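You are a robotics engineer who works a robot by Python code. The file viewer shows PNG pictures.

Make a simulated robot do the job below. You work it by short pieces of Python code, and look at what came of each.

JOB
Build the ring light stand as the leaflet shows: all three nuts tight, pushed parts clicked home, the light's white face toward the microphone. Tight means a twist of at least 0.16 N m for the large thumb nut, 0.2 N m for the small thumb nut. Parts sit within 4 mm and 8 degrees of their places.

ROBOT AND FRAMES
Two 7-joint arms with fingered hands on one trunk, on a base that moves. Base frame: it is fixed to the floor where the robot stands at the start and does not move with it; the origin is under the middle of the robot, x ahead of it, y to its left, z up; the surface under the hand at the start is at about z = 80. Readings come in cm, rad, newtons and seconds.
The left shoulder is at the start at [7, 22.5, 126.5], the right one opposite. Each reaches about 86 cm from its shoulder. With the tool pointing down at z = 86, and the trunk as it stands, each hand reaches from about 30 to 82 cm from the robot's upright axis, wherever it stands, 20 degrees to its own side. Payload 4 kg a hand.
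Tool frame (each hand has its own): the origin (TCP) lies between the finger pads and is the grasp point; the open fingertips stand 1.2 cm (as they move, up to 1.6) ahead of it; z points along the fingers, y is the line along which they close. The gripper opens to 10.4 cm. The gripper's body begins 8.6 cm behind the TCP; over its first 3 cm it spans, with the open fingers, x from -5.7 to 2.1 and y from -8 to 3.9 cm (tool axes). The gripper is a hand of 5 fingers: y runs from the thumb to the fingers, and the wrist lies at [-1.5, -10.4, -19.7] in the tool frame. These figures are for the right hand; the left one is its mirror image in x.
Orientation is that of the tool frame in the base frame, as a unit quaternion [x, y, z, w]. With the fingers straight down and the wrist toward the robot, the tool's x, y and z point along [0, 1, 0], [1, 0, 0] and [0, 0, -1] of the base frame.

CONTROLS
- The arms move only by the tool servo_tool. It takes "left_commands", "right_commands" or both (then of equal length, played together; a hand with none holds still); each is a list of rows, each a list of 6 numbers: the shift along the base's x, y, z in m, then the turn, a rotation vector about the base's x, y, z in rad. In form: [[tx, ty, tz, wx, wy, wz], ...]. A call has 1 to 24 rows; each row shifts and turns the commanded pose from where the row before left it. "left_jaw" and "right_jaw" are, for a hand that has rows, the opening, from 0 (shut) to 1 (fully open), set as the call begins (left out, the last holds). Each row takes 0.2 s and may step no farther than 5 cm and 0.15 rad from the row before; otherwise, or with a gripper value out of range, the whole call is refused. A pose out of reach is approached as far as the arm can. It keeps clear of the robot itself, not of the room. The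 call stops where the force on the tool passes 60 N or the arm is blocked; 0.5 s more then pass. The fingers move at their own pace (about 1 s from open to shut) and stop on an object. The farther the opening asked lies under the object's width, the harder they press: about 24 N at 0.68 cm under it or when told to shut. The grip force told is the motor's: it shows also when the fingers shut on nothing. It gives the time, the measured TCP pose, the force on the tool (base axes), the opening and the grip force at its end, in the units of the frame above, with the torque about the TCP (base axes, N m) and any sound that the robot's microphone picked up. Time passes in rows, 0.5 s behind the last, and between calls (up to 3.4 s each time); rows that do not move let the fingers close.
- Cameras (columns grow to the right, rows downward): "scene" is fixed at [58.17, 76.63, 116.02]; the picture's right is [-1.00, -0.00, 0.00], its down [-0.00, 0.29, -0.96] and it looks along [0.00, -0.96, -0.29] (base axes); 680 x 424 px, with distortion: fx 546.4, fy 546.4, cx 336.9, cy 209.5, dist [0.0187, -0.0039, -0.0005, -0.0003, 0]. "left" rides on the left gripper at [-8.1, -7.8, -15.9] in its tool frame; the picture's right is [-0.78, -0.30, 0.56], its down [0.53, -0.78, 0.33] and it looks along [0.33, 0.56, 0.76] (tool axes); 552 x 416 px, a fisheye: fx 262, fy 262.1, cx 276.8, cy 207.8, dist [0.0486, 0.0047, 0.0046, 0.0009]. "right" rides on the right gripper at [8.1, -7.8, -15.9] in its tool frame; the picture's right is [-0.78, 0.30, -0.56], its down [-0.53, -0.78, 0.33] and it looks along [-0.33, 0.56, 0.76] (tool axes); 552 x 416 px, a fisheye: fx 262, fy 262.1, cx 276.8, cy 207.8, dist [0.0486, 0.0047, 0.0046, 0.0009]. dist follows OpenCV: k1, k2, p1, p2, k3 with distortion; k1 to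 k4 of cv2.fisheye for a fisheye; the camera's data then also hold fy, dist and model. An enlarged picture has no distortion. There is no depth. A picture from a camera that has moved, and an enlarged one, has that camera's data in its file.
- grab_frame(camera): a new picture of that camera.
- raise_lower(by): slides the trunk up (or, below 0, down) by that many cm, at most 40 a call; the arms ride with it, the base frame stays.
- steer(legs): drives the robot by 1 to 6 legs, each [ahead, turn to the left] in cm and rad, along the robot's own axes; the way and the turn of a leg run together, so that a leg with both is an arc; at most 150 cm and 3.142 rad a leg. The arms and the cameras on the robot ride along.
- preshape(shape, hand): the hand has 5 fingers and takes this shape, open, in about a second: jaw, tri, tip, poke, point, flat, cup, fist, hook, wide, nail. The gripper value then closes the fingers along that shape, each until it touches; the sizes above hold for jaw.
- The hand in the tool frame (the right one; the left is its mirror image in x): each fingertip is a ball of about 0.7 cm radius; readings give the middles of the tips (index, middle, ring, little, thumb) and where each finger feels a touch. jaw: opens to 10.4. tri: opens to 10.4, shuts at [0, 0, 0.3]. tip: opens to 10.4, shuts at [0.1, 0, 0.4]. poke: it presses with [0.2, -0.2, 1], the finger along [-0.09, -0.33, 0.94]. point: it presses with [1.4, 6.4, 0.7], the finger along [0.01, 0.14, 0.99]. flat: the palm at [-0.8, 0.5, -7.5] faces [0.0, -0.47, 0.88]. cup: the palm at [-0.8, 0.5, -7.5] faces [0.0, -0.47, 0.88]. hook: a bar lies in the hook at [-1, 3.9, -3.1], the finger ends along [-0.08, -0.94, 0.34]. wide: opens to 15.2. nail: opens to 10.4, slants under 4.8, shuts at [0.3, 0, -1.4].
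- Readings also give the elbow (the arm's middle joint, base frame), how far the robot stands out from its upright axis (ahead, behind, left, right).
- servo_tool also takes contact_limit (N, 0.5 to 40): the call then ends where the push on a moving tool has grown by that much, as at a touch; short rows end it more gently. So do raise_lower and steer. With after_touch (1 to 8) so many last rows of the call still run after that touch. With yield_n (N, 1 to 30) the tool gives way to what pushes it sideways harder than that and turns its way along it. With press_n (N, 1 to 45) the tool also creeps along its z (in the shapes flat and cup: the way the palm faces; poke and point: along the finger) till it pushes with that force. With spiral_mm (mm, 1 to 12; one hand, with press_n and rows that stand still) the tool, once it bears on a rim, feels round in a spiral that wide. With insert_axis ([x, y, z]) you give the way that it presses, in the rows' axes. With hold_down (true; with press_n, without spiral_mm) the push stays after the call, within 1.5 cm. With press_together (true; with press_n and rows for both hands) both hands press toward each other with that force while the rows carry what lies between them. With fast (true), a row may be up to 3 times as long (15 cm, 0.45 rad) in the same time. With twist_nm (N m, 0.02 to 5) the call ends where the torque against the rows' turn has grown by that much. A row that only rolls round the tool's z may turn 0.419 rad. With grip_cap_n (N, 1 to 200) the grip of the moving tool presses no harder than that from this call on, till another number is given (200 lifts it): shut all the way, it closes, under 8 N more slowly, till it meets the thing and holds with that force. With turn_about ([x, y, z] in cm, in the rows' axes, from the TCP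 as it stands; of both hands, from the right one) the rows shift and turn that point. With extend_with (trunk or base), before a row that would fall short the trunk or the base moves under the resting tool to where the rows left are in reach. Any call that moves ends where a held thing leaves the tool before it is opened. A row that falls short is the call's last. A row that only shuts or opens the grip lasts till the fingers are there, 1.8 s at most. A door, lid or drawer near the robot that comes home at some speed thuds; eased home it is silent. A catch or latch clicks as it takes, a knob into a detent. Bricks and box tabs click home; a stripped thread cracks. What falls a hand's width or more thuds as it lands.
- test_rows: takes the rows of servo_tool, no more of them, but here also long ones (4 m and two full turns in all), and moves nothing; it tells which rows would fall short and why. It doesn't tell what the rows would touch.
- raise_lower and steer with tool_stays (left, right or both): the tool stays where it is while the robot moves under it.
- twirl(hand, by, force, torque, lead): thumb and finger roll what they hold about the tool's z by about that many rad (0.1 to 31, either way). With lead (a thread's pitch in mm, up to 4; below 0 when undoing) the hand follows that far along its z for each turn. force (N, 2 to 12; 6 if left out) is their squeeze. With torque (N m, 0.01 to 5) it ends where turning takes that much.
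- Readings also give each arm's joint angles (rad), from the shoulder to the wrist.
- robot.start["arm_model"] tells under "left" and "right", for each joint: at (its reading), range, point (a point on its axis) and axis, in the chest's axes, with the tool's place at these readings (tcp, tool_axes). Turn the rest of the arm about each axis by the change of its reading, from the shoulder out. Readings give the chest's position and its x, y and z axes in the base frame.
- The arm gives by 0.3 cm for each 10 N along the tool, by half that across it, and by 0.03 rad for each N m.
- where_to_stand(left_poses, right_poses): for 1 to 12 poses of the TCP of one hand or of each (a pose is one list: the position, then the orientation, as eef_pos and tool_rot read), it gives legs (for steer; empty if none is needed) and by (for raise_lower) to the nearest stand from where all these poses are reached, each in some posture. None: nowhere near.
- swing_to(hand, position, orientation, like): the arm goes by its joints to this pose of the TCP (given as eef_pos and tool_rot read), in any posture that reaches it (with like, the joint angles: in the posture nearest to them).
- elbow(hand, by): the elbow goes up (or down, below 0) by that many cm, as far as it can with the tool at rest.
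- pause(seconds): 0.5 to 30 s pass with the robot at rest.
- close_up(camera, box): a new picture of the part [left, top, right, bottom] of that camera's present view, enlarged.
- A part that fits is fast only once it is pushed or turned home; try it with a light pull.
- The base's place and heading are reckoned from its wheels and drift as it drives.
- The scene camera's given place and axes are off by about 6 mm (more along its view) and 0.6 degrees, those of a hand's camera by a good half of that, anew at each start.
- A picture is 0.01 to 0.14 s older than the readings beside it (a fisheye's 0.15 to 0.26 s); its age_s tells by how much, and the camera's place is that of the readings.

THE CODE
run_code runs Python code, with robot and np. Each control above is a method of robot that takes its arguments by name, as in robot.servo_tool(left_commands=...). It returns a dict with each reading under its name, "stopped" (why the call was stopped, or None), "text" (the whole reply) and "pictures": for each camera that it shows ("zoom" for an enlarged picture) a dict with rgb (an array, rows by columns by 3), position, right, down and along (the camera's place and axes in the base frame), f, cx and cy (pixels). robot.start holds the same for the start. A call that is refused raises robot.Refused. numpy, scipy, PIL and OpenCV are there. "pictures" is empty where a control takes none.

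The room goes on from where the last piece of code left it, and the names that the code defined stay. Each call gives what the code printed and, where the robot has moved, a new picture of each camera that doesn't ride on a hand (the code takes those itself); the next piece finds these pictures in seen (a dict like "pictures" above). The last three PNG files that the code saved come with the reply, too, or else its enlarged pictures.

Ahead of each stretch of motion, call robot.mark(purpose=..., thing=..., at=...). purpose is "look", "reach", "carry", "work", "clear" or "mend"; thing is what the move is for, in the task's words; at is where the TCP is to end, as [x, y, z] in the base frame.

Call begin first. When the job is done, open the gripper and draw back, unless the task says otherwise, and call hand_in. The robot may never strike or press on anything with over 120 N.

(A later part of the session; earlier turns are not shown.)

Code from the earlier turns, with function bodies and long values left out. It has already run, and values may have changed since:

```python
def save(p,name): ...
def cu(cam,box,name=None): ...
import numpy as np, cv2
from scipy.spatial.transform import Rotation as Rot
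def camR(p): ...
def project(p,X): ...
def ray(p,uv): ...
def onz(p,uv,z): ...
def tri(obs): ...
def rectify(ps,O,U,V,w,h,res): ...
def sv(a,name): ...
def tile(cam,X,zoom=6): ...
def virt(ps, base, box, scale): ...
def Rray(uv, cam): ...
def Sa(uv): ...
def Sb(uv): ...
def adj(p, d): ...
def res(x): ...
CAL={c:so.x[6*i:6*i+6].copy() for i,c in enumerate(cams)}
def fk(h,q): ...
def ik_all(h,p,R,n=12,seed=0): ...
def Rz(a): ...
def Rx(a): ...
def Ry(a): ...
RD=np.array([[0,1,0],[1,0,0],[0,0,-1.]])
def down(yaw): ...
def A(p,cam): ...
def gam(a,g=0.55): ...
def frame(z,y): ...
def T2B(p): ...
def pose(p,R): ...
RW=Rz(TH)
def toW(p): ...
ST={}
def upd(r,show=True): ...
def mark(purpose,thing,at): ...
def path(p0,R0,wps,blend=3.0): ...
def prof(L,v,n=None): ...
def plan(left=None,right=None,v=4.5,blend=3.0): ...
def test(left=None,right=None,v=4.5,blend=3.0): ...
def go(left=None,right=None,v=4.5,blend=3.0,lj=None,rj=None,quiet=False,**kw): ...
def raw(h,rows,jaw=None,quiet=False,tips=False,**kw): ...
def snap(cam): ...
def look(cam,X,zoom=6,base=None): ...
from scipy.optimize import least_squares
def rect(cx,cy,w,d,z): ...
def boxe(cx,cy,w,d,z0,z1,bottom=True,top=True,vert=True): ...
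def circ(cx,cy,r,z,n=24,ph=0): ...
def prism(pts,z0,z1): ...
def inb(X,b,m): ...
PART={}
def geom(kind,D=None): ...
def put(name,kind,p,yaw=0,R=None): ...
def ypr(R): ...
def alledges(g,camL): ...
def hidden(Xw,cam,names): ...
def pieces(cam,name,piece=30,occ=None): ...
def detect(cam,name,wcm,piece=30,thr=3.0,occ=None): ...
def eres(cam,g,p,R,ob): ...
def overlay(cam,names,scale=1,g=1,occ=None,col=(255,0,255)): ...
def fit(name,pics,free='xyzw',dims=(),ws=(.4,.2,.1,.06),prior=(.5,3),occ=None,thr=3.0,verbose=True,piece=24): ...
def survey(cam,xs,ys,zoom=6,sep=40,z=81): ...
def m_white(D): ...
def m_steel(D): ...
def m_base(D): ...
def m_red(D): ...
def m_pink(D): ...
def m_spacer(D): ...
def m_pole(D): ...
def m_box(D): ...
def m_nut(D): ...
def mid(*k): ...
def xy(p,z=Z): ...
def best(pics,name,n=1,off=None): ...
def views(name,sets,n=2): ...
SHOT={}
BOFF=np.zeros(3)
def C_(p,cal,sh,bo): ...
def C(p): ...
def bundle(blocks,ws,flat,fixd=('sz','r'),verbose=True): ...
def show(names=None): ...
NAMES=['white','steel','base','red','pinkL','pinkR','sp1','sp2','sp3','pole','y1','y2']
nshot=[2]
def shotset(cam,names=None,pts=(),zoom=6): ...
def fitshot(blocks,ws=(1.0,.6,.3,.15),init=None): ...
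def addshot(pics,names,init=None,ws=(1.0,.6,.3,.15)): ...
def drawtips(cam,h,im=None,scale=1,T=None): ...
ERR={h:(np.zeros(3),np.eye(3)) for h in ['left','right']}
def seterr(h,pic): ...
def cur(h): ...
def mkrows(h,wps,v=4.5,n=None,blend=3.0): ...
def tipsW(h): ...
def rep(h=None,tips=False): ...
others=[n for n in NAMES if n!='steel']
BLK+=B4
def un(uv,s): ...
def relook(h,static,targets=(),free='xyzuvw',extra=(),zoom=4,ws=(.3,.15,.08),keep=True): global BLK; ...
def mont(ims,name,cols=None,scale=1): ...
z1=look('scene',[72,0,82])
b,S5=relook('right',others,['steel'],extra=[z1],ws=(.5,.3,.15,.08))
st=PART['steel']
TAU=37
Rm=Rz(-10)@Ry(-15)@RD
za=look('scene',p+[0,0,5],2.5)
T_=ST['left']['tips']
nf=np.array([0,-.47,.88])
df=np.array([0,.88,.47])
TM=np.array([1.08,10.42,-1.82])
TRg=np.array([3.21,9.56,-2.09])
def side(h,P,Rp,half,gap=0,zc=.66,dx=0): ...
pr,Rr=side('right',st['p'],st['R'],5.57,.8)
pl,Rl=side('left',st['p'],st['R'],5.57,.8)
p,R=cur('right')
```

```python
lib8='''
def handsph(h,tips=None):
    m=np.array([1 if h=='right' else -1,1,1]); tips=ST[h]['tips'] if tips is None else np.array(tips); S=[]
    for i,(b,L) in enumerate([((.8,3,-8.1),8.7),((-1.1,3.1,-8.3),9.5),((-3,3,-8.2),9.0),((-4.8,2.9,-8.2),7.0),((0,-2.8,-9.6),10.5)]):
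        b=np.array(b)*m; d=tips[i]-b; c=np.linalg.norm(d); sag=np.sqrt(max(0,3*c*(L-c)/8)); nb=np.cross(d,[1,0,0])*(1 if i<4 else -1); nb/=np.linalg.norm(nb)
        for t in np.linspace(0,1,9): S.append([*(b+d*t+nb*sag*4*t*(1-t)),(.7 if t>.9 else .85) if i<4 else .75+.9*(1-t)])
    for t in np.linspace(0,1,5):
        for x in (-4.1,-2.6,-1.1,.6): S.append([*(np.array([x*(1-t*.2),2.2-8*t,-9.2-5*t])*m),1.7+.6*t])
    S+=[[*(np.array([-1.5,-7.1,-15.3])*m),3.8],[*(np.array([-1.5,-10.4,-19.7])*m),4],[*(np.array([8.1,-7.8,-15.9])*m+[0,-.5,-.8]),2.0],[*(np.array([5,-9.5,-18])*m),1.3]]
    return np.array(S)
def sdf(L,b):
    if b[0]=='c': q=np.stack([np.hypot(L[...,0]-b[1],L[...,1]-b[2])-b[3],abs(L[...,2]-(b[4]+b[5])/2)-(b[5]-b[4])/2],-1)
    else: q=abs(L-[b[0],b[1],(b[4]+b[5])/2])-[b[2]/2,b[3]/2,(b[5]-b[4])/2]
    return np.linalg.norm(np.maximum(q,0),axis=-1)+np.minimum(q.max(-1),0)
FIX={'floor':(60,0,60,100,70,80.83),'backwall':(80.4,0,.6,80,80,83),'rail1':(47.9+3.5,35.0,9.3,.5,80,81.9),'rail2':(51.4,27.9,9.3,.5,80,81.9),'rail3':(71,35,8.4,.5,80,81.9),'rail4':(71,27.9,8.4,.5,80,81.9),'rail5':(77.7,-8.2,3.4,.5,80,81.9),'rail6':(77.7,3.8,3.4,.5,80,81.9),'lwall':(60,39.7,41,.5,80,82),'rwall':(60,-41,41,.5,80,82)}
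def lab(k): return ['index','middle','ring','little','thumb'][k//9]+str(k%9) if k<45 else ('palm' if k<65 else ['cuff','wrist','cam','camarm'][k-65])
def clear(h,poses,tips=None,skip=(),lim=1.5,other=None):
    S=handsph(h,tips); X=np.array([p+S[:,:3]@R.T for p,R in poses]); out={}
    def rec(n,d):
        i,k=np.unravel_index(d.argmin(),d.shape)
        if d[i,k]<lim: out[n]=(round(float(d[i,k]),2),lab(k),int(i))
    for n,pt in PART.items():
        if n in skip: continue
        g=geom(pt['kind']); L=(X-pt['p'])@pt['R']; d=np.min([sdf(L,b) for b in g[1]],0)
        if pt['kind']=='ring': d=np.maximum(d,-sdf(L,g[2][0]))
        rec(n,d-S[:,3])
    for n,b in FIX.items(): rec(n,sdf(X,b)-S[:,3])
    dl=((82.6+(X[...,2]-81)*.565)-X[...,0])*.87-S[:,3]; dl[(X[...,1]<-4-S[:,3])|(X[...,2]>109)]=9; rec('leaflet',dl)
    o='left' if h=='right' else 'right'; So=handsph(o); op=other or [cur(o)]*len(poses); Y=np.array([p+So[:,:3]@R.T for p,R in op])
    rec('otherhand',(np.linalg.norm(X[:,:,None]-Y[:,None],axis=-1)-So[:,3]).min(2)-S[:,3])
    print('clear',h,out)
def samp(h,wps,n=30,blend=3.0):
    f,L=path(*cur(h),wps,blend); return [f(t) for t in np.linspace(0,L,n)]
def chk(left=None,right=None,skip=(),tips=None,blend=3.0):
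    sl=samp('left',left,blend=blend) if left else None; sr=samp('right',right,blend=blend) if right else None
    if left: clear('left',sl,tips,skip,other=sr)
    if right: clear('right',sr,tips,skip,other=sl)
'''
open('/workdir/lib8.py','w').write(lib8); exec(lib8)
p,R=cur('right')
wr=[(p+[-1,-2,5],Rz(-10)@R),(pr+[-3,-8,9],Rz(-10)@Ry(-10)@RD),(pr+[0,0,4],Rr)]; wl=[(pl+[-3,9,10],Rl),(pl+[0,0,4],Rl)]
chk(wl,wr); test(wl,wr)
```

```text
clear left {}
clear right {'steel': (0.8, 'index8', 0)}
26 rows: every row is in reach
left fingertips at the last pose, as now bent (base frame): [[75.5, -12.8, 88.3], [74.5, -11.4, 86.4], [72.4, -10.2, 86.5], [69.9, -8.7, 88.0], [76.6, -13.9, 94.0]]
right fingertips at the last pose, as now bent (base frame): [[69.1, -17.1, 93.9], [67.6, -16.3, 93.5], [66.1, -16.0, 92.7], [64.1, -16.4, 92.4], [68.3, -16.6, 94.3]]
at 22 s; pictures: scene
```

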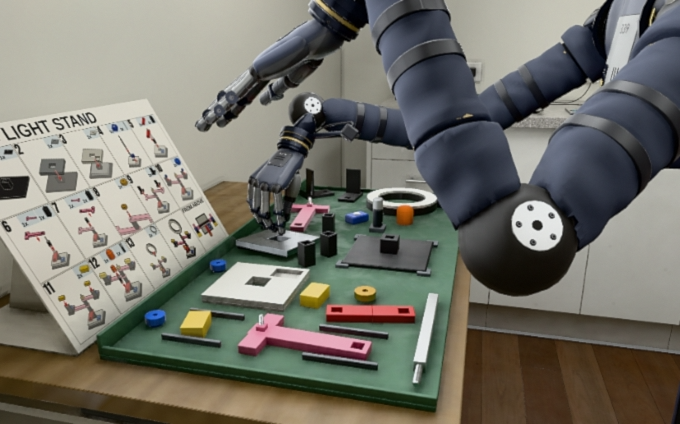

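```python
mark('mend','steel weight plate',pr)
go(wl,wr,v=4.7)
upd(robot.preshape(shape='flat',hand='right')); rep('right',True)
z1=look('scene',[72,0,83])
bl,SL=relook('left',others,ws=(.6,.3,.15,.08))
br,SR=relook('right',others,ws=(.6,.3,.15,.08))
fit('steel',[z1]+best(SL,'steel',1)+best(SR,'steel',1),'xyzuvw',ws=(.4,.2,.1,.08),prior=(1,5))
mont([bl,br,drawtips(C(z1),'right',drawtips(C(z1),'left',overlay(C(z1),['steel'],1,.7)))]+[overlay(C(best(s,n)[0]),NAMES) for s,n in [(SL,'steel'),(SR,'steel'),(SL,'sp3')]],'b.png',3)
```

```text
left p [70.66 -0.04 93.98] ypr [ 39.8  49.2 -34.5] F [ 0.4 -0.3  0.5] M [ 0.02 -0.01 -0.01] w 0.0 g 0.1 q [ 0.98  0.25 -0.74  1.32  1.   -1.51  1.81] el [ 42.  29. 101.]
right p [70.41 -0.67 93.89] ypr [-62.8  56.8  45.2] F [ 0.9 -0.4  0.4] M [-0.    0.02  0.  ] w 0.01 g 24.3 q [ 0.71  0.23 -0.57  1.67  0.64 -1.5   2.4 ] el [ 38. -29.  95.]
   t: 28.3 | left joints allow a turn about the tool's z of: [2.618, -1.047] | right joints allow a turn about the tool's z of: [1.396, -6.283] | chest position: [7.95, -1.83, 118.35]
right p [70.41 -0.69 93.91] ypr [-62.8  56.6  45.3] F [ 0.2 -0.6 -0.5] M [-0.    0.01 -0.01] w 9.61 g 0.1 q [ 0.71  0.23 -0.57  1.67  0.64 -1.5   2.4 ] el [ 38. -28.  95.]
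  tips [[1.22, 9.53, -2.36], [-1.04, 10.31, -1.72], [-3.32, 9.44, -2.01], [-5.54, 6.83, -2.88], [4.33, 5.51, -4.66]]
   t: 29.2 | chest position: [7.95, -1.83, 118.35]
left9 [-0.323 -0.19   0.333] [  4.2 -12.   -3.5] 0.72
err left [-0.14 -0.1   0.25] [  4.2 -12.   -3.5]
right10 [-0.074 -0.314 -0.185] [ 0.1  0.5 -0.7] 0.36
err right [-0.07 -0.31 -0.18] [ 0.1  0.5 -0.7]
steel [72.092  0.099 81.376] ypr [-15.12  -0.     5.09] {} n [71, 20, 5] med [0.33, 0.24, 0.63] sd [0.007 0.015 0.007 0.001 0.001 0.002]
at 29 s; pictures: scene, b.png
```

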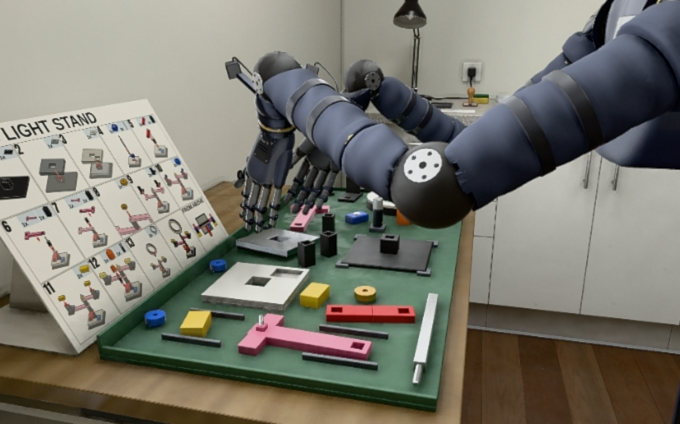

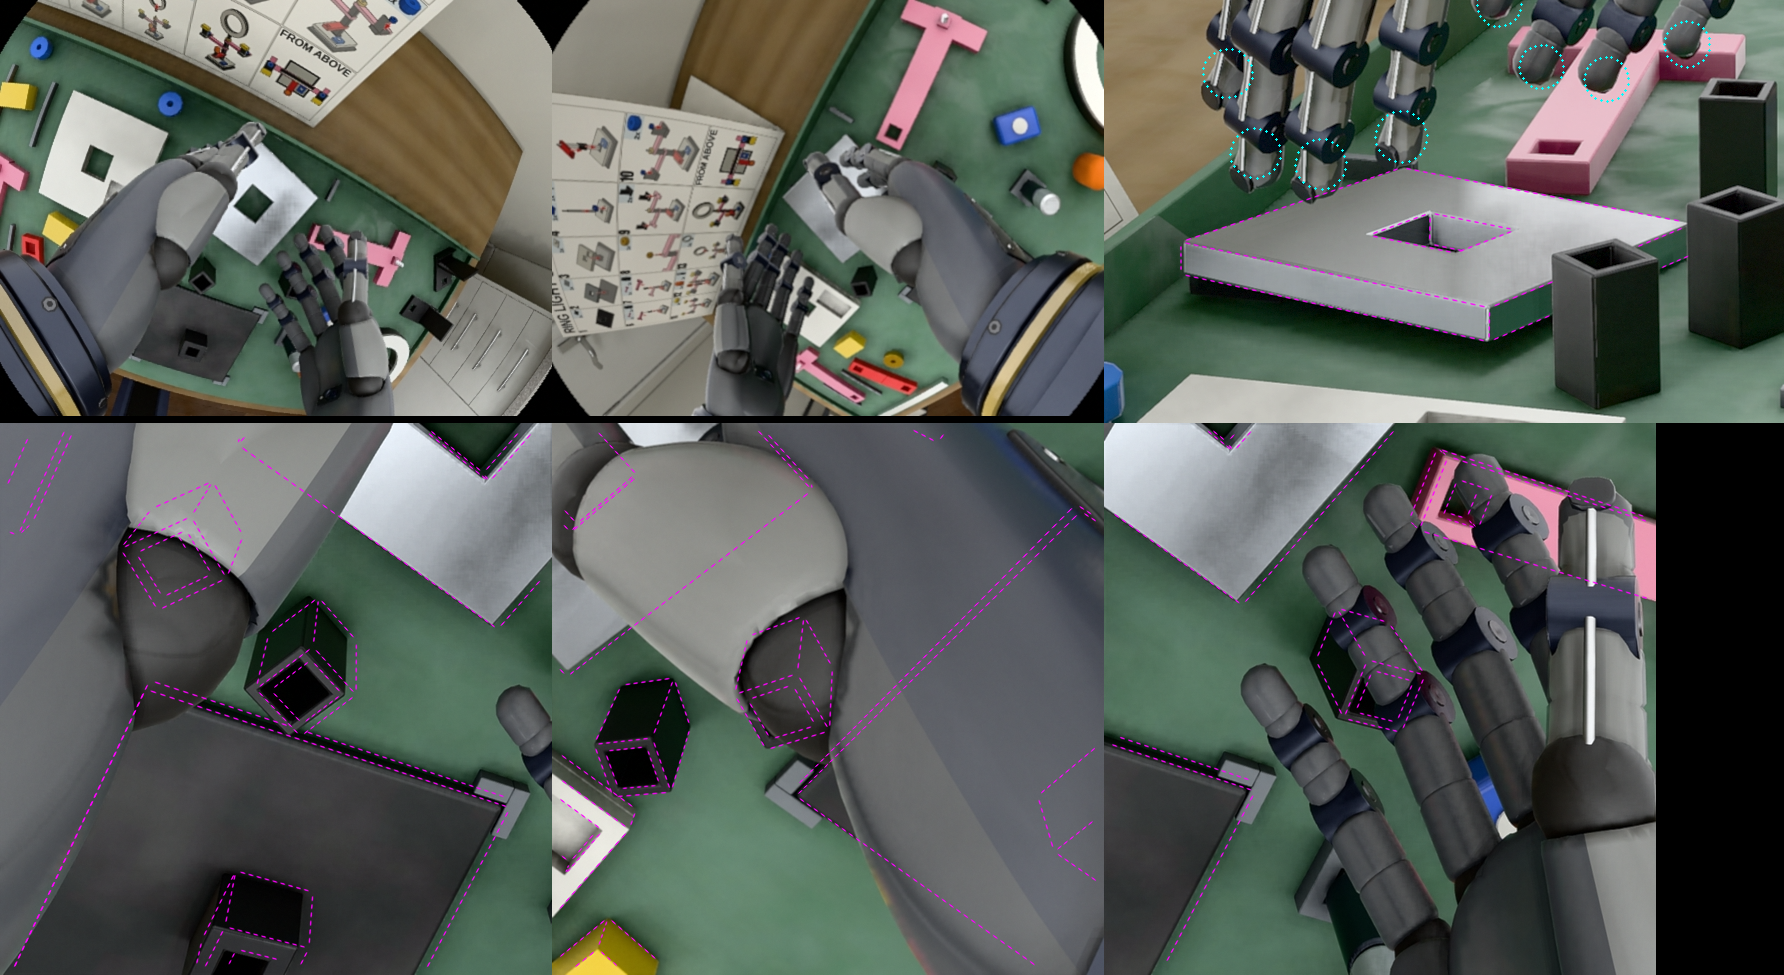

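```python
lib9='''
def spheres(cam):
    out=[]
    for h in ['left','right']:
        S=handsph(h)
        if h==cam: S=S[:-2]; p,R=ST[h]['p'],ST[h]['R']
        else: p,R=cur(h)
        out.append(np.c_[p+S[:,:3]@R.T,S[:,3]+np.where(S[:,3]<1,.12,.35)])
        if h!=cam:
            w=p+R@(np.array([1.5 if h=='left' else -1.5,-10.4,-19.7])); e=ST[h]['el']
            out.append([[*(w+(e-w)*t),5.2] for t in np.linspace(0,1,10)])
    return np.concatenate(out)
_look=look
def look(cam,X,zoom=6,base=None):
    z=_look(cam,X,zoom,base); z['sph']=spheres(cam); return z
_hidden=hidden
def hidden(Xw,cam,names):
    hid=_hidden(Xw,cam,names)
    if 'sph' in cam:
        S=cam['sph']; o=np.array(cam['position']); d=Xw-o; L=np.linalg.norm(d,axis=1); d=d/L[:,None]; v=S[:,:3]-o
        t=d@v.T; dist2=(v*v).sum(1)[None]-t*t
        hid|=((dist2<S[:,3]**2)&(t>0)&(t<L[:,None])).any(1)
    return hid
def shotset(cam,names=None,pts=(),zoom=6):
    b=snap(cam); nshot[0]+=1; out=[]; H,W=b['rgb'].shape[:2]; got=[]; X=list(pts)
    for n in names or []:
        pt=PART[n]; X.append(pt['p']+pt['R']@geom(pt['kind'])[0].reshape(-1,3).mean(0))
    for x in X:
        uv=project(C(b),x)
        if 8<uv[0]<W-8 and 8<uv[1]<H-8 and all(np.abs(uv-g).max()>W/zoom/4 for g in got):
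            got.append(uv); z=look(cam,x,zoom,b); z['shot']=cam+str(nshot[0]); out.append(z)
    b['shot']=cam+str(nshot[0])
    return b,out
def best(pics,name,n=1,off=None):
    pt=PART[name]; g=geom(pt['kind']); X=pt['p']+pt['R']@(g[0].reshape(-1,3).mean(0) if off is None else np.array(off))
    def sc(p):
        c=C(p)
        if (X-c['position'])@c['along']<1: return 9
        H,W=p['rgb'].shape[:2]; return np.abs(project(c,X)/[W,H]-.5).max()
    return [p for p in sorted(pics,key=sc)[:n] if sc(p)<.6]
def fitshot(blocks,ws=(.6,.3,.15,.08),init=None,sig=(.2,.005)):
    s=blocks[0][0]['shot']; SHOT[s]=np.zeros(6) if init is None else np.array(init,float)
    for w in ws:
        ob=[detect(C(p),n,w,30,3.0,p.get('occ',[n])) for p,n in blocks]; G=[geom(PART[n]['kind']) for p,n in blocks]
        def f(x):
            r=[]
            for (p,n),o,g in zip(blocks,ob,G):
                if len(o): c=C_(p,CAL[p['cam']],x,BOFF); r.append(eres(c,g,PART[n]['p'],PART[n]['R'],o)/max(.8,w*c['f']/np.linalg.norm(PART[n]['p']-c['position'])/4))
            r=np.concatenate(r); return np.r_[np.sign(r)*np.sqrt(np.log1p(r*r))*.5,x/np.array([sig[0]]*3+[sig[1]]*3)]
        so=least_squares(f,SHOT[s],x_scale=[.1]*3+[.002]*3,diff_step=None); SHOT[s]=so.x
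    print(s,SHOT[s][:3].round(3),(SHOT[s][3:]*1000).round(1),'n',len(so.fun),'med',np.median(abs(so.fun*2)).round(2))
def relook(h,static,targets=(),free='xyzuvw',extra=(),zoom=4,ws=(.5,.3,.15,.08),keep=True,pts=()):
    global BLK
    b,pics=shotset(h,list(targets)+list(static),pts=pts,zoom=zoom)
    for p in pics: p['occ']=list(PART)
    bl=[(p,n) for n in static for p in best(pics,n,1)]
    fitshot(bl,ws); seterr(h,b)
    if keep: BLK+=bl
    for n in targets: fit(n,best(pics,n,2)+list(extra),free,ws=ws,prior=(1,5))
    return b,pics
'''
open('/workdir/lib9.py','w').write(lib9); exec(lib9)
BLK=[(p,n) for p,n in BLK if p['shot'] not in ('left9','right10')]
upd(robot.grab_frame(camera='scene')); rep('right',True)
ERR['left']=(np.zeros(3),np.eye(3)); ERR['right']=(np.zeros(3),np.eye(3))
bl,SL=relook('left',others,pts=[st['p']]); br,SR=relook('right',others,pts=[st['p']])
z1=look('scene',[72,0,84])
fit('steel',[z1,SL[0],SR[0]],'xyzuvw',ws=(.3,.15,.08),prior=(1,5))
mont([drawtips(C(z1),'right',drawtips(C(z1),'left',overlay(C(z1),['steel'],1,.7)))]+[overlay(C(p),NAMES) for p in [SL[0],SR[0],SL[1],SL[2],SL[-1]]],'b.png',3)
```

```text
right p [70.19 -0.92 93.9 ] ypr [-62.7  56.8  45.3] F [ 0.2 -0.6 -0.5] M [-0.    0.01 -0.01] w 9.61 g 0.1 q [ 0.71  0.23 -0.57  1.67  0.64 -1.5   2.4 ] el [ 38. -28.  95.]
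  tips [[1.22, 9.53, -2.36], [-1.04, 10.31, -1.72], [-3.32, 9.44, -2.01], [-5.54, 6.83, -2.88], [4.33, 5.51, -4.66]]
   taken
left11 [ 0.047 -0.503 -0.094] [ 2.5  1.1 -4. ] n 202 med 0.35
err left [ 0.   -0.44 -0.11] [ 2.5  1.1 -4. ]
right12 [-0.062 -0.3   -0.178] [-0.3  0.9 -0.6] n 278 med 0.32
err right [-0.07 -0.31 -0.18] [-0.3  0.9 -0.6]
steel [72.125 -0.061 81.313] ypr [-15.23   0.02   5.05] {} n [68, 51, 36] med [0.43, 1.17, 0.52] sd [0.005 0.009 0.005 0.001 0.001 0.002]
at 29 s; pictures: b.png
```

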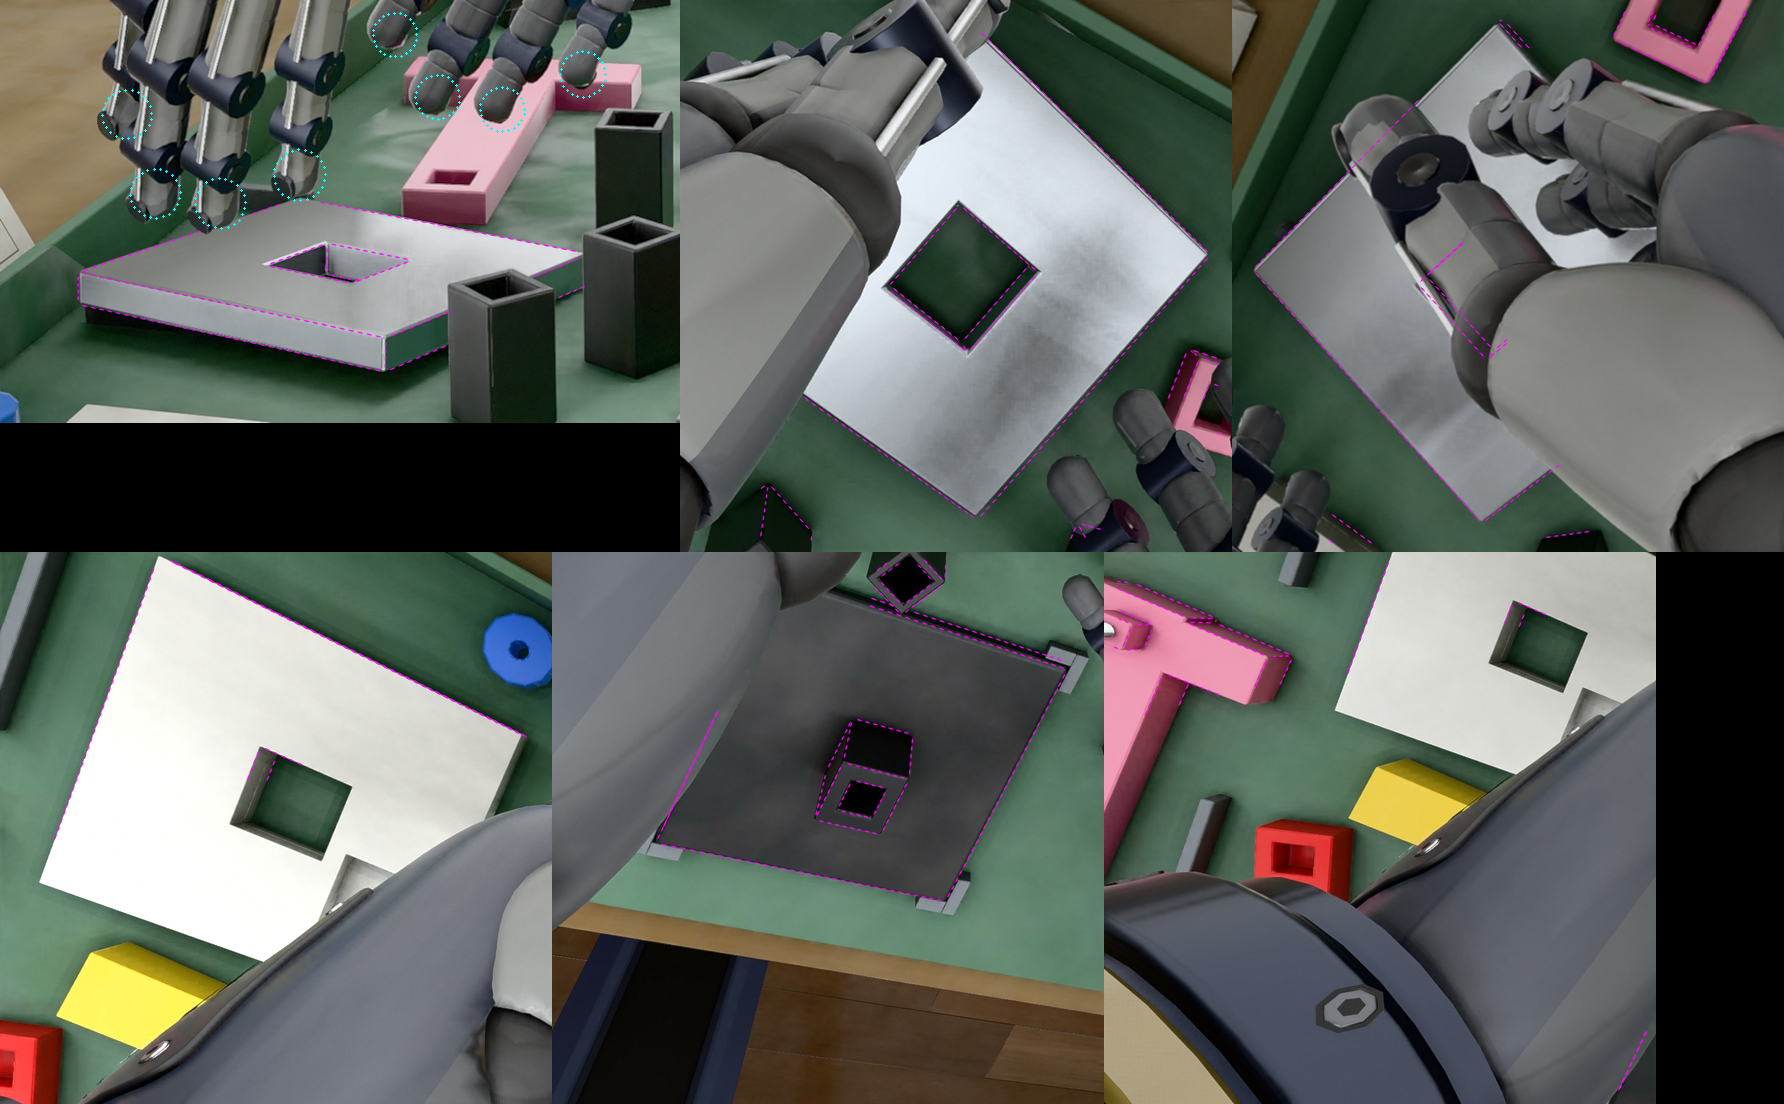

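```python
lib9=lib9.replace("S[:,3]+np.where(S[:,3]<1,.12,.35)","S[:,3]+np.where(S[:,3]<1,.1,np.where(S[:,3]>3,-1.0,-.15))"); open('/workdir/lib9.py','w').write(lib9)
exec(lib9[:lib9.index('_look=look')])
_mk=mkrows
def plan(left=None,right=None,v=4.5,blend=3.0):
    W={h:w for h,w in [('left',left),('right',right)] if w}
    n=max(len(mkrows(h,w,v,None,blend)) for h,w in W.items())
    return {h:mkrows(h,w,v,n,blend)+[[0.]*6]*SETTLE[0] for h,w in W.items()},n+SETTLE[0]
SETTLE=[1]
upd(robot.pause(seconds=0.5)); rep(None,True)
BLK=[(p,n) for p,n in BLK if p['shot'] not in ('left11','right12')]
bl,SL=relook('left',others,pts=[st['p']]); br,SR=relook('right',others,pts=[st['p']])
z1=look('scene',[72,0,84])
fit('steel',[z1,SL[0],SR[0]],'xyzuvw',ws=(.3,.15,.08),prior=(1,5))
mont([drawtips(C(z1),'right',drawtips(C(z1),'left',overlay(C(z1),['steel'],1,.7)))]+[drawtips(C(p),'right',drawtips(C(p),'left',overlay(C(p),NAMES))) for p in [SL[0],SR[0]]],'b.png',3)
```

```text
left p [70.72 -0.56 93.7 ] ypr [ 39.9  49.5 -34.3] F [-0.7  0.4 -0.4] M [-0.01 -0.03  0.  ] w 0.0 g 0.1 q [ 0.97  0.25 -0.74  1.33  0.99 -1.51  1.82] el [ 42.  29. 101.]
  tips [[-1.22, 9.31, -1.99], [1.09, 10.61, -1.93], [3.25, 9.68, -2.31], [5.51, 7.64, -3.54], [-3.97, 5.74, -4.69]]
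right p [70.19 -0.91 93.9 ] ypr [-62.7  56.8  45.2] F [-0.1 -1.   0. ] M [ 0.01  0.02 -0.01] w 0.02 g 0.1 q [ 0.71  0.23 -0.57  1.67  0.64 -1.5   2.4 ] el [ 38. -28.  95.]
  tips [[1.25, 9.63, -2.44], [-1.18, 10.59, -2.0], [-3.31, 9.75, -2.42], [-5.5, 7.5, -3.62], [4.0, 5.58, -4.7]]
   t: 29.7 | left_mean force: [0.05, -0.38, -0.1] | right_mean force: [0.39, -0.02, -0.43] | chest position: [7.95, -1.82, 118.35]
left13 [ 0.055 -0.523 -0.097] [ 2.8  1.3 -4. ] n 244 med 0.33
err left [ 0.01 -0.45 -0.11] [ 2.8  1.3 -4. ]
right14 [-0.066 -0.301 -0.171] [-0.7  1.  -0.7] n 285 med 0.32
err right [-0.07 -0.31 -0.18] [-0.7  1.  -0.7]
steel [72.134 -0.017 81.33 ] ypr [-15.26  -0.01   5.06] {} n [68, 63, 52] med [0.44, 0.53, 1.62] sd [0.005 0.008 0.005 0.001 0.001 0.002]
at 30 s; pictures: scene, b.png
```

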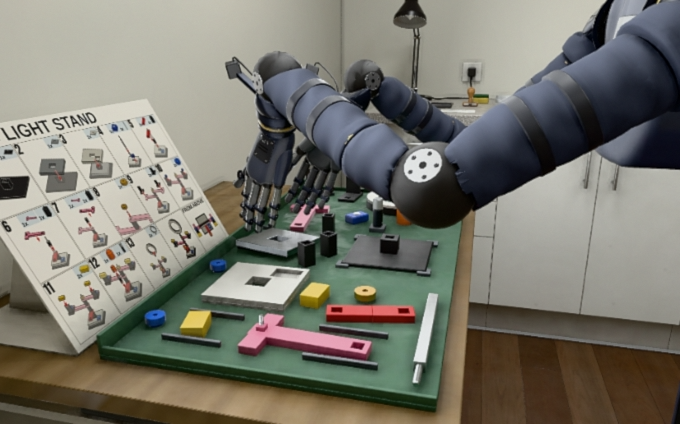

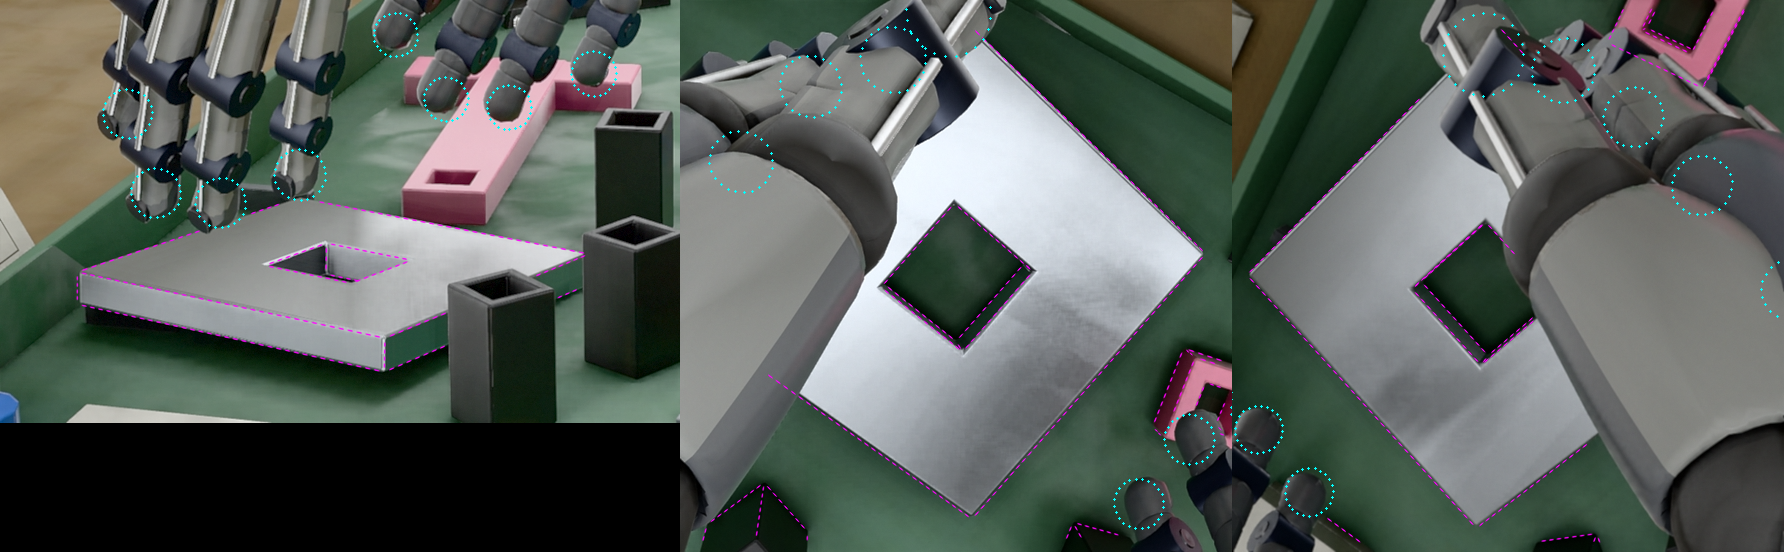

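```python
TM=np.array([1.13,10.6,-1.96]); TRg=np.array([3.28,9.71,-2.36])
pr,Rr=side('right',st['p'],st['R'],5.57,.55,.64); pl,Rl=side('left',st['p'],st['R'],5.57,.55,.55)
chk([(pl,Rl)],[(pr,Rr)])
go([(pl,Rl)],[(pr,Rr)],v=1.5)
z1=look('scene',[72,0,82.5])
for h in ['left','right']: print(h,((tipsW(h)-st['p'])@st['R'])[1:3],tipsW(h)[1:3,2])
zl=look('left',st['p'],3); zr=look('right',st['p'],3); zl['shot']=SL[0]['shot']; zr['shot']=SR[0]['shot']
mont([drawtips(C(p),'right',drawtips(C(p),'left',overlay(C(p),['steel'],1,.7))) for p in [z1,zl,zr]],'b.png',3)
```

```text
clear left {'steel': (0.43, 'ring8', 29), 'floor': (0.93, 'middle8', 29)}
clear right {'steel': (0.52, 'middle8', 29), 'pinkR': (0.58, 'middle7', 29), 'sp3': (-0.56, 'little5', 27), 'floor': (-0.18, 'ring8', 29)}
left p [70.33 -0.37 89.81] ypr [ 39.9  49.  -37.9] F [-0.1  0.1 -0.6] M [0.01 0.04 0.02] w 0.0 g 0.2 q [ 0.88  0.27 -0.74  1.36  0.94 -1.4   1.83] el [41. 30. 99.]
right p [70.51 -0.5  90.15] ypr [-62.1  56.8  48.5] F [-0.3  0.5  3.1] M [-0.21  0.08 -0.03] w 0.02 g 0.0 q [ 0.63  0.22 -0.59  1.63  0.56 -1.38  2.4 ] el [ 36. -28.  93.]
   t: 31.5 | right_touch: [-, [-1.46, 11.37, -1.72], [-3.7, 10.61, -2.37], -, -] | left joints allow a turn about the tool's z of: [1.222, -1.222] | right joints allow a turn about the tool's z of: [1.571, -6.283] | chest position: [7.83, -1.79, 118.34]
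left [[ 1.021  6.671  0.453]
 [-1.361  6.643  0.482]] [82.37  82.396]
right [[ 1.337 -6.769  0.81 ]
 [-1.1   -6.935  0.779]] [81.54  81.494]
at 31 s; pictures: scene, b.png
```

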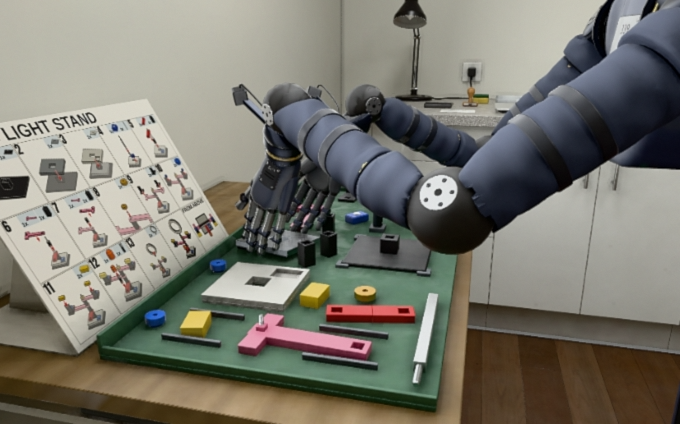

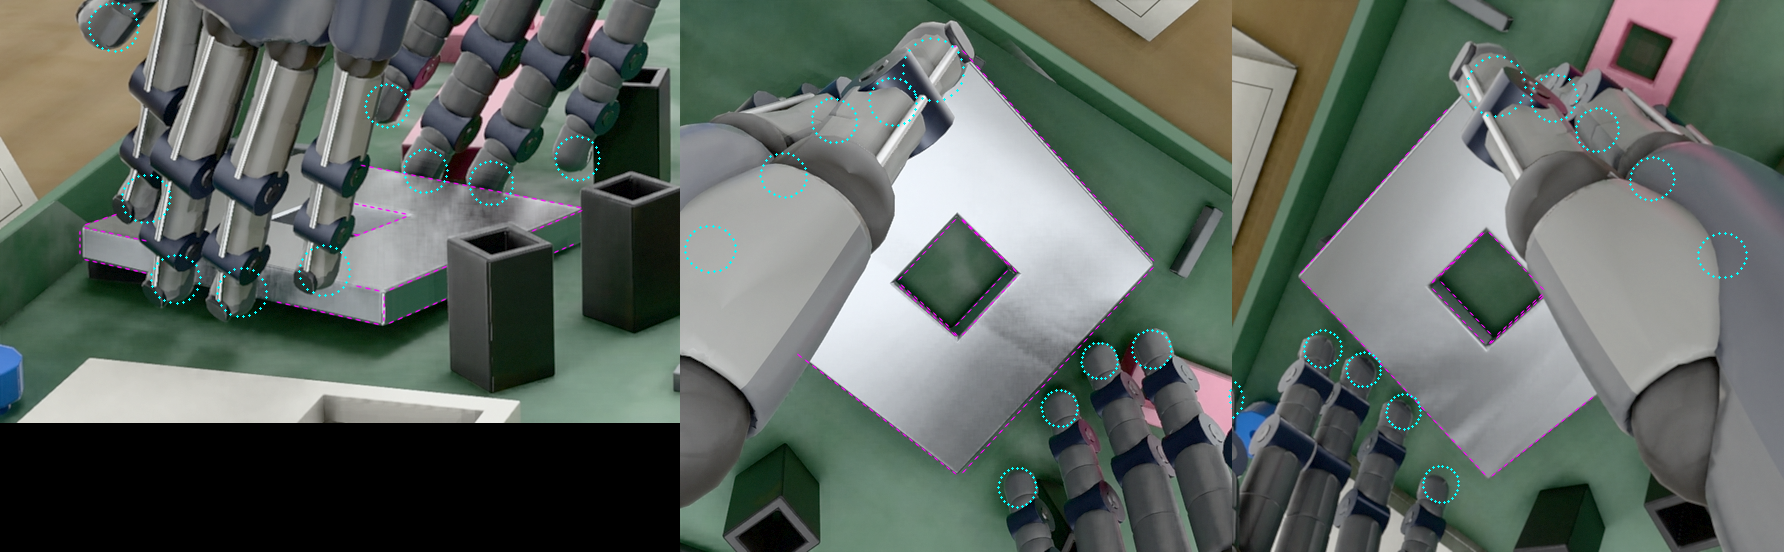

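```python
def both(dl,dr,n=3,rot=None,pivot=None,settle=2,**kw):
    # small equal steps for both hands (W frame, cm)
    rows={h:[[float(x) for x in np.r_[RW@np.array(d,float)/100/n,0,0,0]]]*n+[[0.]*6]*settle for h,d in [('left',dl),('right',dr)]}
    upd(robot.servo_tool(left_commands=rows['left'],right_commands=rows['right'],**kw)); rep(None,True)
u=st['R'][:,1].copy(); uh=u*[1,1,0]
both(-u*1.15,uh*1.3,4)
z1=look('scene',[72,0,82.5])
for h in ['left','right']: print(h,((tipsW(h)-st['p'])@st['R'])[1:3],tipsW(h)[1:3,2])
zl=look('left',st['p'],3); zr=look('right',st['p'],3); zl['shot']=SL[0]['shot']; zr['shot']=SR[0]['shot']
mont([drawtips(C(p),'right',drawtips(C(p),'left',overlay(C(p),['steel'],1,.7))) for p in [z1,zl,zr]],'b.png',3)
```

```text
left p [70.1  -1.25 89.71] ypr [ 39.9  48.6 -38.3] F [0.2 2.3 1. ] M [ 0.31 -0.11  0.09] w 0.0 g 0.0 q [ 0.87  0.26 -0.75  1.38  0.91 -1.4   1.86] el [41. 30. 99.]
  tips [[-1.22, 9.31, -1.99], [1.05, 10.73, -2.09], [3.35, 9.75, -2.5], [5.51, 7.64, -3.54], [-3.97, 5.74, -4.69]]
right p [70.95  0.54 89.97] ypr [-63.1  56.1  47.8] F [-1.1 -4.3  3.4] M [-0.6   0.2  -0.09] w 0.02 g 0.0 q [ 0.65  0.19 -0.6   1.61  0.53 -1.38  2.41] el [ 36. -27.  94.]
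  tips [[1.25, 9.63, -2.44], [-1.11, 10.72, -2.16], [-3.29, 9.78, -2.58], [-5.56, 7.6, -3.58], [4.0, 5.58, -4.7]]
   t: 33.2 | left_mean force: [0.95, 2.38, 0.94] | left_touch: [-, [1.14, 10.45, -1.58], [3.31, 9.45, -1.98], -, -] | right_mean force: [-2.89, -3.27, 4.44] | right_touch: [-, [-1.24, 10.79, -1.8], [-3.42, 9.76, -2.11], -, -] | left joints allow a turn about the tool's z of: [1.222, -1.222] | right joints allow a turn about the tool's z of: [1.745, -6.283] | chest position: [7.81, -1.79, 118.34]
left [[ 1.107  5.977  0.46 ]
 [-1.426  5.945  0.469]] [82.315 82.321]
right [[ 1.337 -6.134  0.637]
 [-1.074 -6.112  0.672]] [81.424 81.46 ]
at 33 s; pictures: scene, b.png
```

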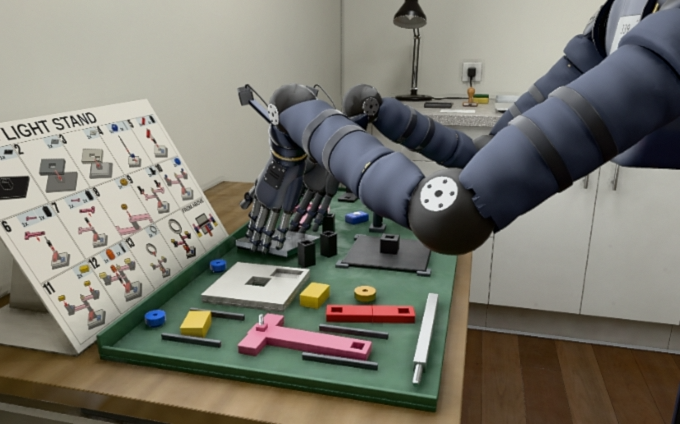

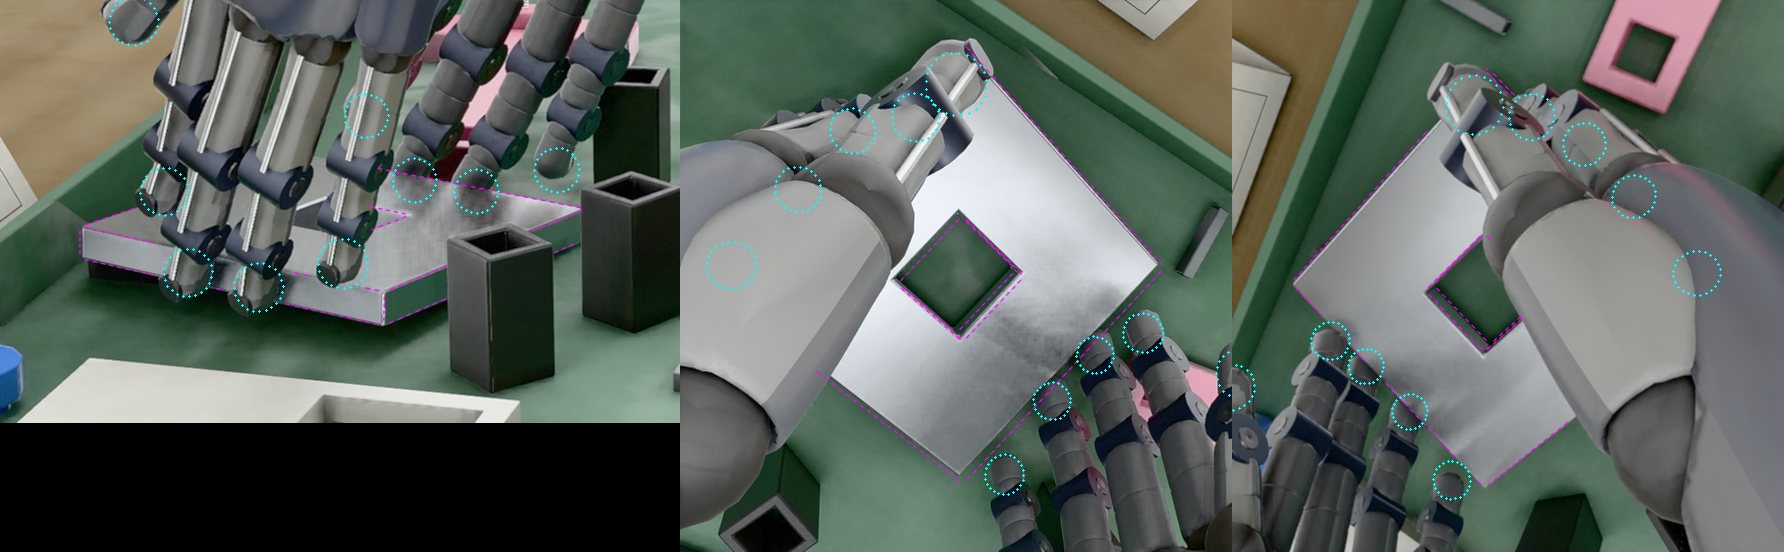

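```python
def squeeze(d,deg,Rp,dz=(0,0)):
    W={}
    for k,h in enumerate(['left','right']):
        s=1 if h=='right' else -1; u=Rp[:,1]*s; p,R=cur(h); c=tipsW(h)[1:3].mean(0)
        Q=Rot.from_rotvec(Rp[:,0]*np.radians(deg)*s).as_matrix()
        W[h]=[(c+Q@(p-c)+u*d+[0,0,dz[k]],Q@R)]
    return W
W=squeeze(.9,4,st['R'],(0.08,0.08)); print([(W[h][0][0]-cur(h)[0]).round(2) for h in W])
SETTLE[0]=2
go(W['left'],W['right'],v=.7,quiet=True); rep(None,True)
for h in ['left','right']: print(h,((tipsW(h)-st['p'])@st['R'])[1:3],tipsW(h)[1:3,2])
```

```text
[array([-0.1 , -0.35,  0.51]), array([0.08, 0.28, 0.58])]
left p [70.13 -1.31 90.19] ypr [ 38.8  51.  -40.5] F [ 0.9  8.7 -0.1] M [ 0.71 -0.16  0.27] w 0.0 g 0.1 q [ 0.86  0.26 -0.72  1.37  0.94 -1.39  1.85] el [40. 30. 98.]
  tips [[-1.1, 9.32, -2.1], [1.15, 10.92, -2.26], [3.27, 9.9, -2.81], [5.51, 7.64, -3.54], [-3.97, 5.74, -4.69]]
right p [71.16  0.25 90.39] ypr [-61.1  58.   50.4] F [ -5.1 -11.4   1.9] M [-1.16  0.41 -0.27] w 0.02 g 0.1 q [ 0.66  0.24 -0.64  1.61  0.59 -1.32  2.46] el [ 37. -29.  94.]
  tips [[1.25, 9.63, -2.44], [-1.09, 10.82, -2.21], [-3.34, 9.91, -2.55], [-5.56, 7.6, -3.58], [4.0, 5.58, -4.7]]
   t: 35.1 | left_mean force: [3.76, 8.82, 0.04] | left_touch: [-, [1.1, 10.72, -1.86], [3.26, 9.73, -2.33], -, -] | right_mean force: [-6.5, -9.12, 2.39] | right_touch: [-, [-1.23, 10.88, -1.98], [-3.3, 9.69, -2.13], -, -] | left joints allow a turn about the tool's z of: [1.222, -1.222] | right joints allow a turn about the tool's z of: [1.745, -6.283] | chest position: [7.79, -2.01, 118.52]
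left [[ 0.984  5.843  0.476]
 [-1.424  5.893  0.662]] [82.32  82.509]
right [[ 1.602 -6.094  0.732]
 [-0.847 -6.011  0.692]] [81.522 81.489]
at 35 s; pictures: scene
```

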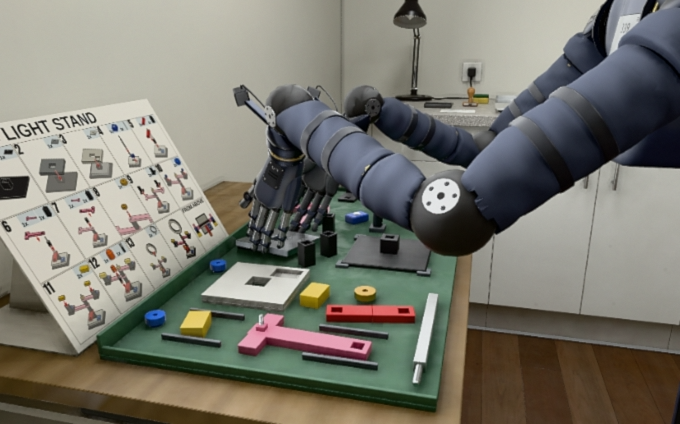

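```python
W=squeeze(.95,3,st['R'],(-0.03,0.0)); W['right']=[(W['right'][0][0]-st['R'][:,0]*.2,W['right'][0][1])]
go(W['left'],W['right'],v=.7,quiet=True); rep(None,True)
for h in ['left','right']: print(h,((tipsW(h)-st['p'])@st['R'])[1:3],tipsW(h)[1:3,2])
if ST['left']['F']@u>14 and ST['right']['F']@u<-14:
    mark('carry','steel weight plate',[50.5,-.3,90])
    both([0,0,.7],[0,0,1.5],4)
z1=look('scene',[72,0,83]); zl=look('left',st['p'],3); zl['shot']=SL[0]['shot']
mont([drawtips(C(p),'right',drawtips(C(p),'left',overlay(C(p),['steel'],1.3,.7),1.3),1.3) for p in [z1,zl]],'b.png',3)
```

```text
left p [70.3  -1.29 90.4 ] ypr [ 38.6  52.3 -41.1] F [ 4.4 17.5  0.5] M [ 1.53 -0.27  0.37] w 0.0 g 0.1 q [ 0.85  0.26 -0.71  1.36  0.96 -1.39  1.85] el [40. 30. 99.]
  tips [[-1.1, 9.32, -2.1], [1.15, 10.92, -2.26], [3.32, 9.92, -2.76], [5.51, 7.64, -3.54], [-3.97, 5.74, -4.69]]
right p [71.06  0.13 90.41] ypr [-60.4  58.9  52. ] F [ -5.7 -22.1   0.2] M [-1.94  0.52 -0.29] w 0.02 g 0.0 q [ 0.65  0.24 -0.63  1.62  0.59 -1.31  2.47] el [ 37. -29.  94.]
  tips [[1.25, 9.63, -2.44], [-0.91, 10.8, -2.07], [-3.2, 9.91, -2.52], [-5.56, 7.6, -3.58], [4.0, 5.58, -4.7]]
   t: 36.8 | left_mean force: [7.46, 16.14, 0.8] | left_touch: [-, [1.09, 10.77, -1.94], [3.3, 9.79, -2.33], -, -] | right_mean force: [-10.02, -18.65, 0.97] | right_touch: [-, [-1.16, 10.71, -1.81], [-3.32, 9.74, -2.22], -, -] | left joints allow a turn about the tool's z of: [1.222, -1.222] | right joints allow a turn about the tool's z of: [1.745, -6.283] | chest position: [7.81, -2.03, 118.52]
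left [[ 1.042  5.744  0.508]
 [-1.394  5.749  0.656]] [82.342 82.49 ]
right [[ 1.639 -5.946  0.643]
 [-0.859 -5.938  0.617]] [81.446 81.42 ]
left p [70.44 -0.75 90.6 ] ypr [ 39.4  52.2 -40.5] F [ 6.1 23.  -6.3] M [ 1.5  -0.24  0.42] w 0.0 g 0.0 q [ 0.86  0.26 -0.7   1.38  0.96 -1.4   1.86] el [40. 30. 98.]
  tips [[-1.1, 9.32, -2.1], [1.17, 10.73, -2.01], [3.28, 9.8, -2.43], [5.51, 7.64, -3.54], [-3.97, 5.74, -4.69]]
right p [71.07  0.11 91.63] ypr [-60.8  59.1  51.6] F [ -5.4 -23.5  -4.6] M [-1.83  0.47 -0.29] w 0.02 g 0.1 q [ 0.67  0.24 -0.62  1.64  0.59 -1.34  2.48] el [ 36. -29.  94.]
  tips [[1.25, 9.63, -2.44], [-0.96, 10.56, -1.93], [-3.22, 9.82, -2.43], [-5.56, 7.6, -3.58], [4.0, 5.58, -4.7]]
   t: 38.5 | left_mean force: [10.63, 21.23, -5.37] | left_touch: [-, [1.03, 10.44, -1.71], [3.33, 9.59, -2.12], -, -] | right_mean force: [-10.42, -20.8, -4.45] | right_touch: [-, [-0.97, 10.48, -1.59], [-3.22, 9.59, -2.09], -, -] | left joints allow a turn about the tool's z of: [1.222, -1.222] | right joints allow a turn about the tool's z of: [1.745, -6.283] | chest position: [7.93, -1.94, 118.41]
at 38 s; pictures: scene, b.png
```

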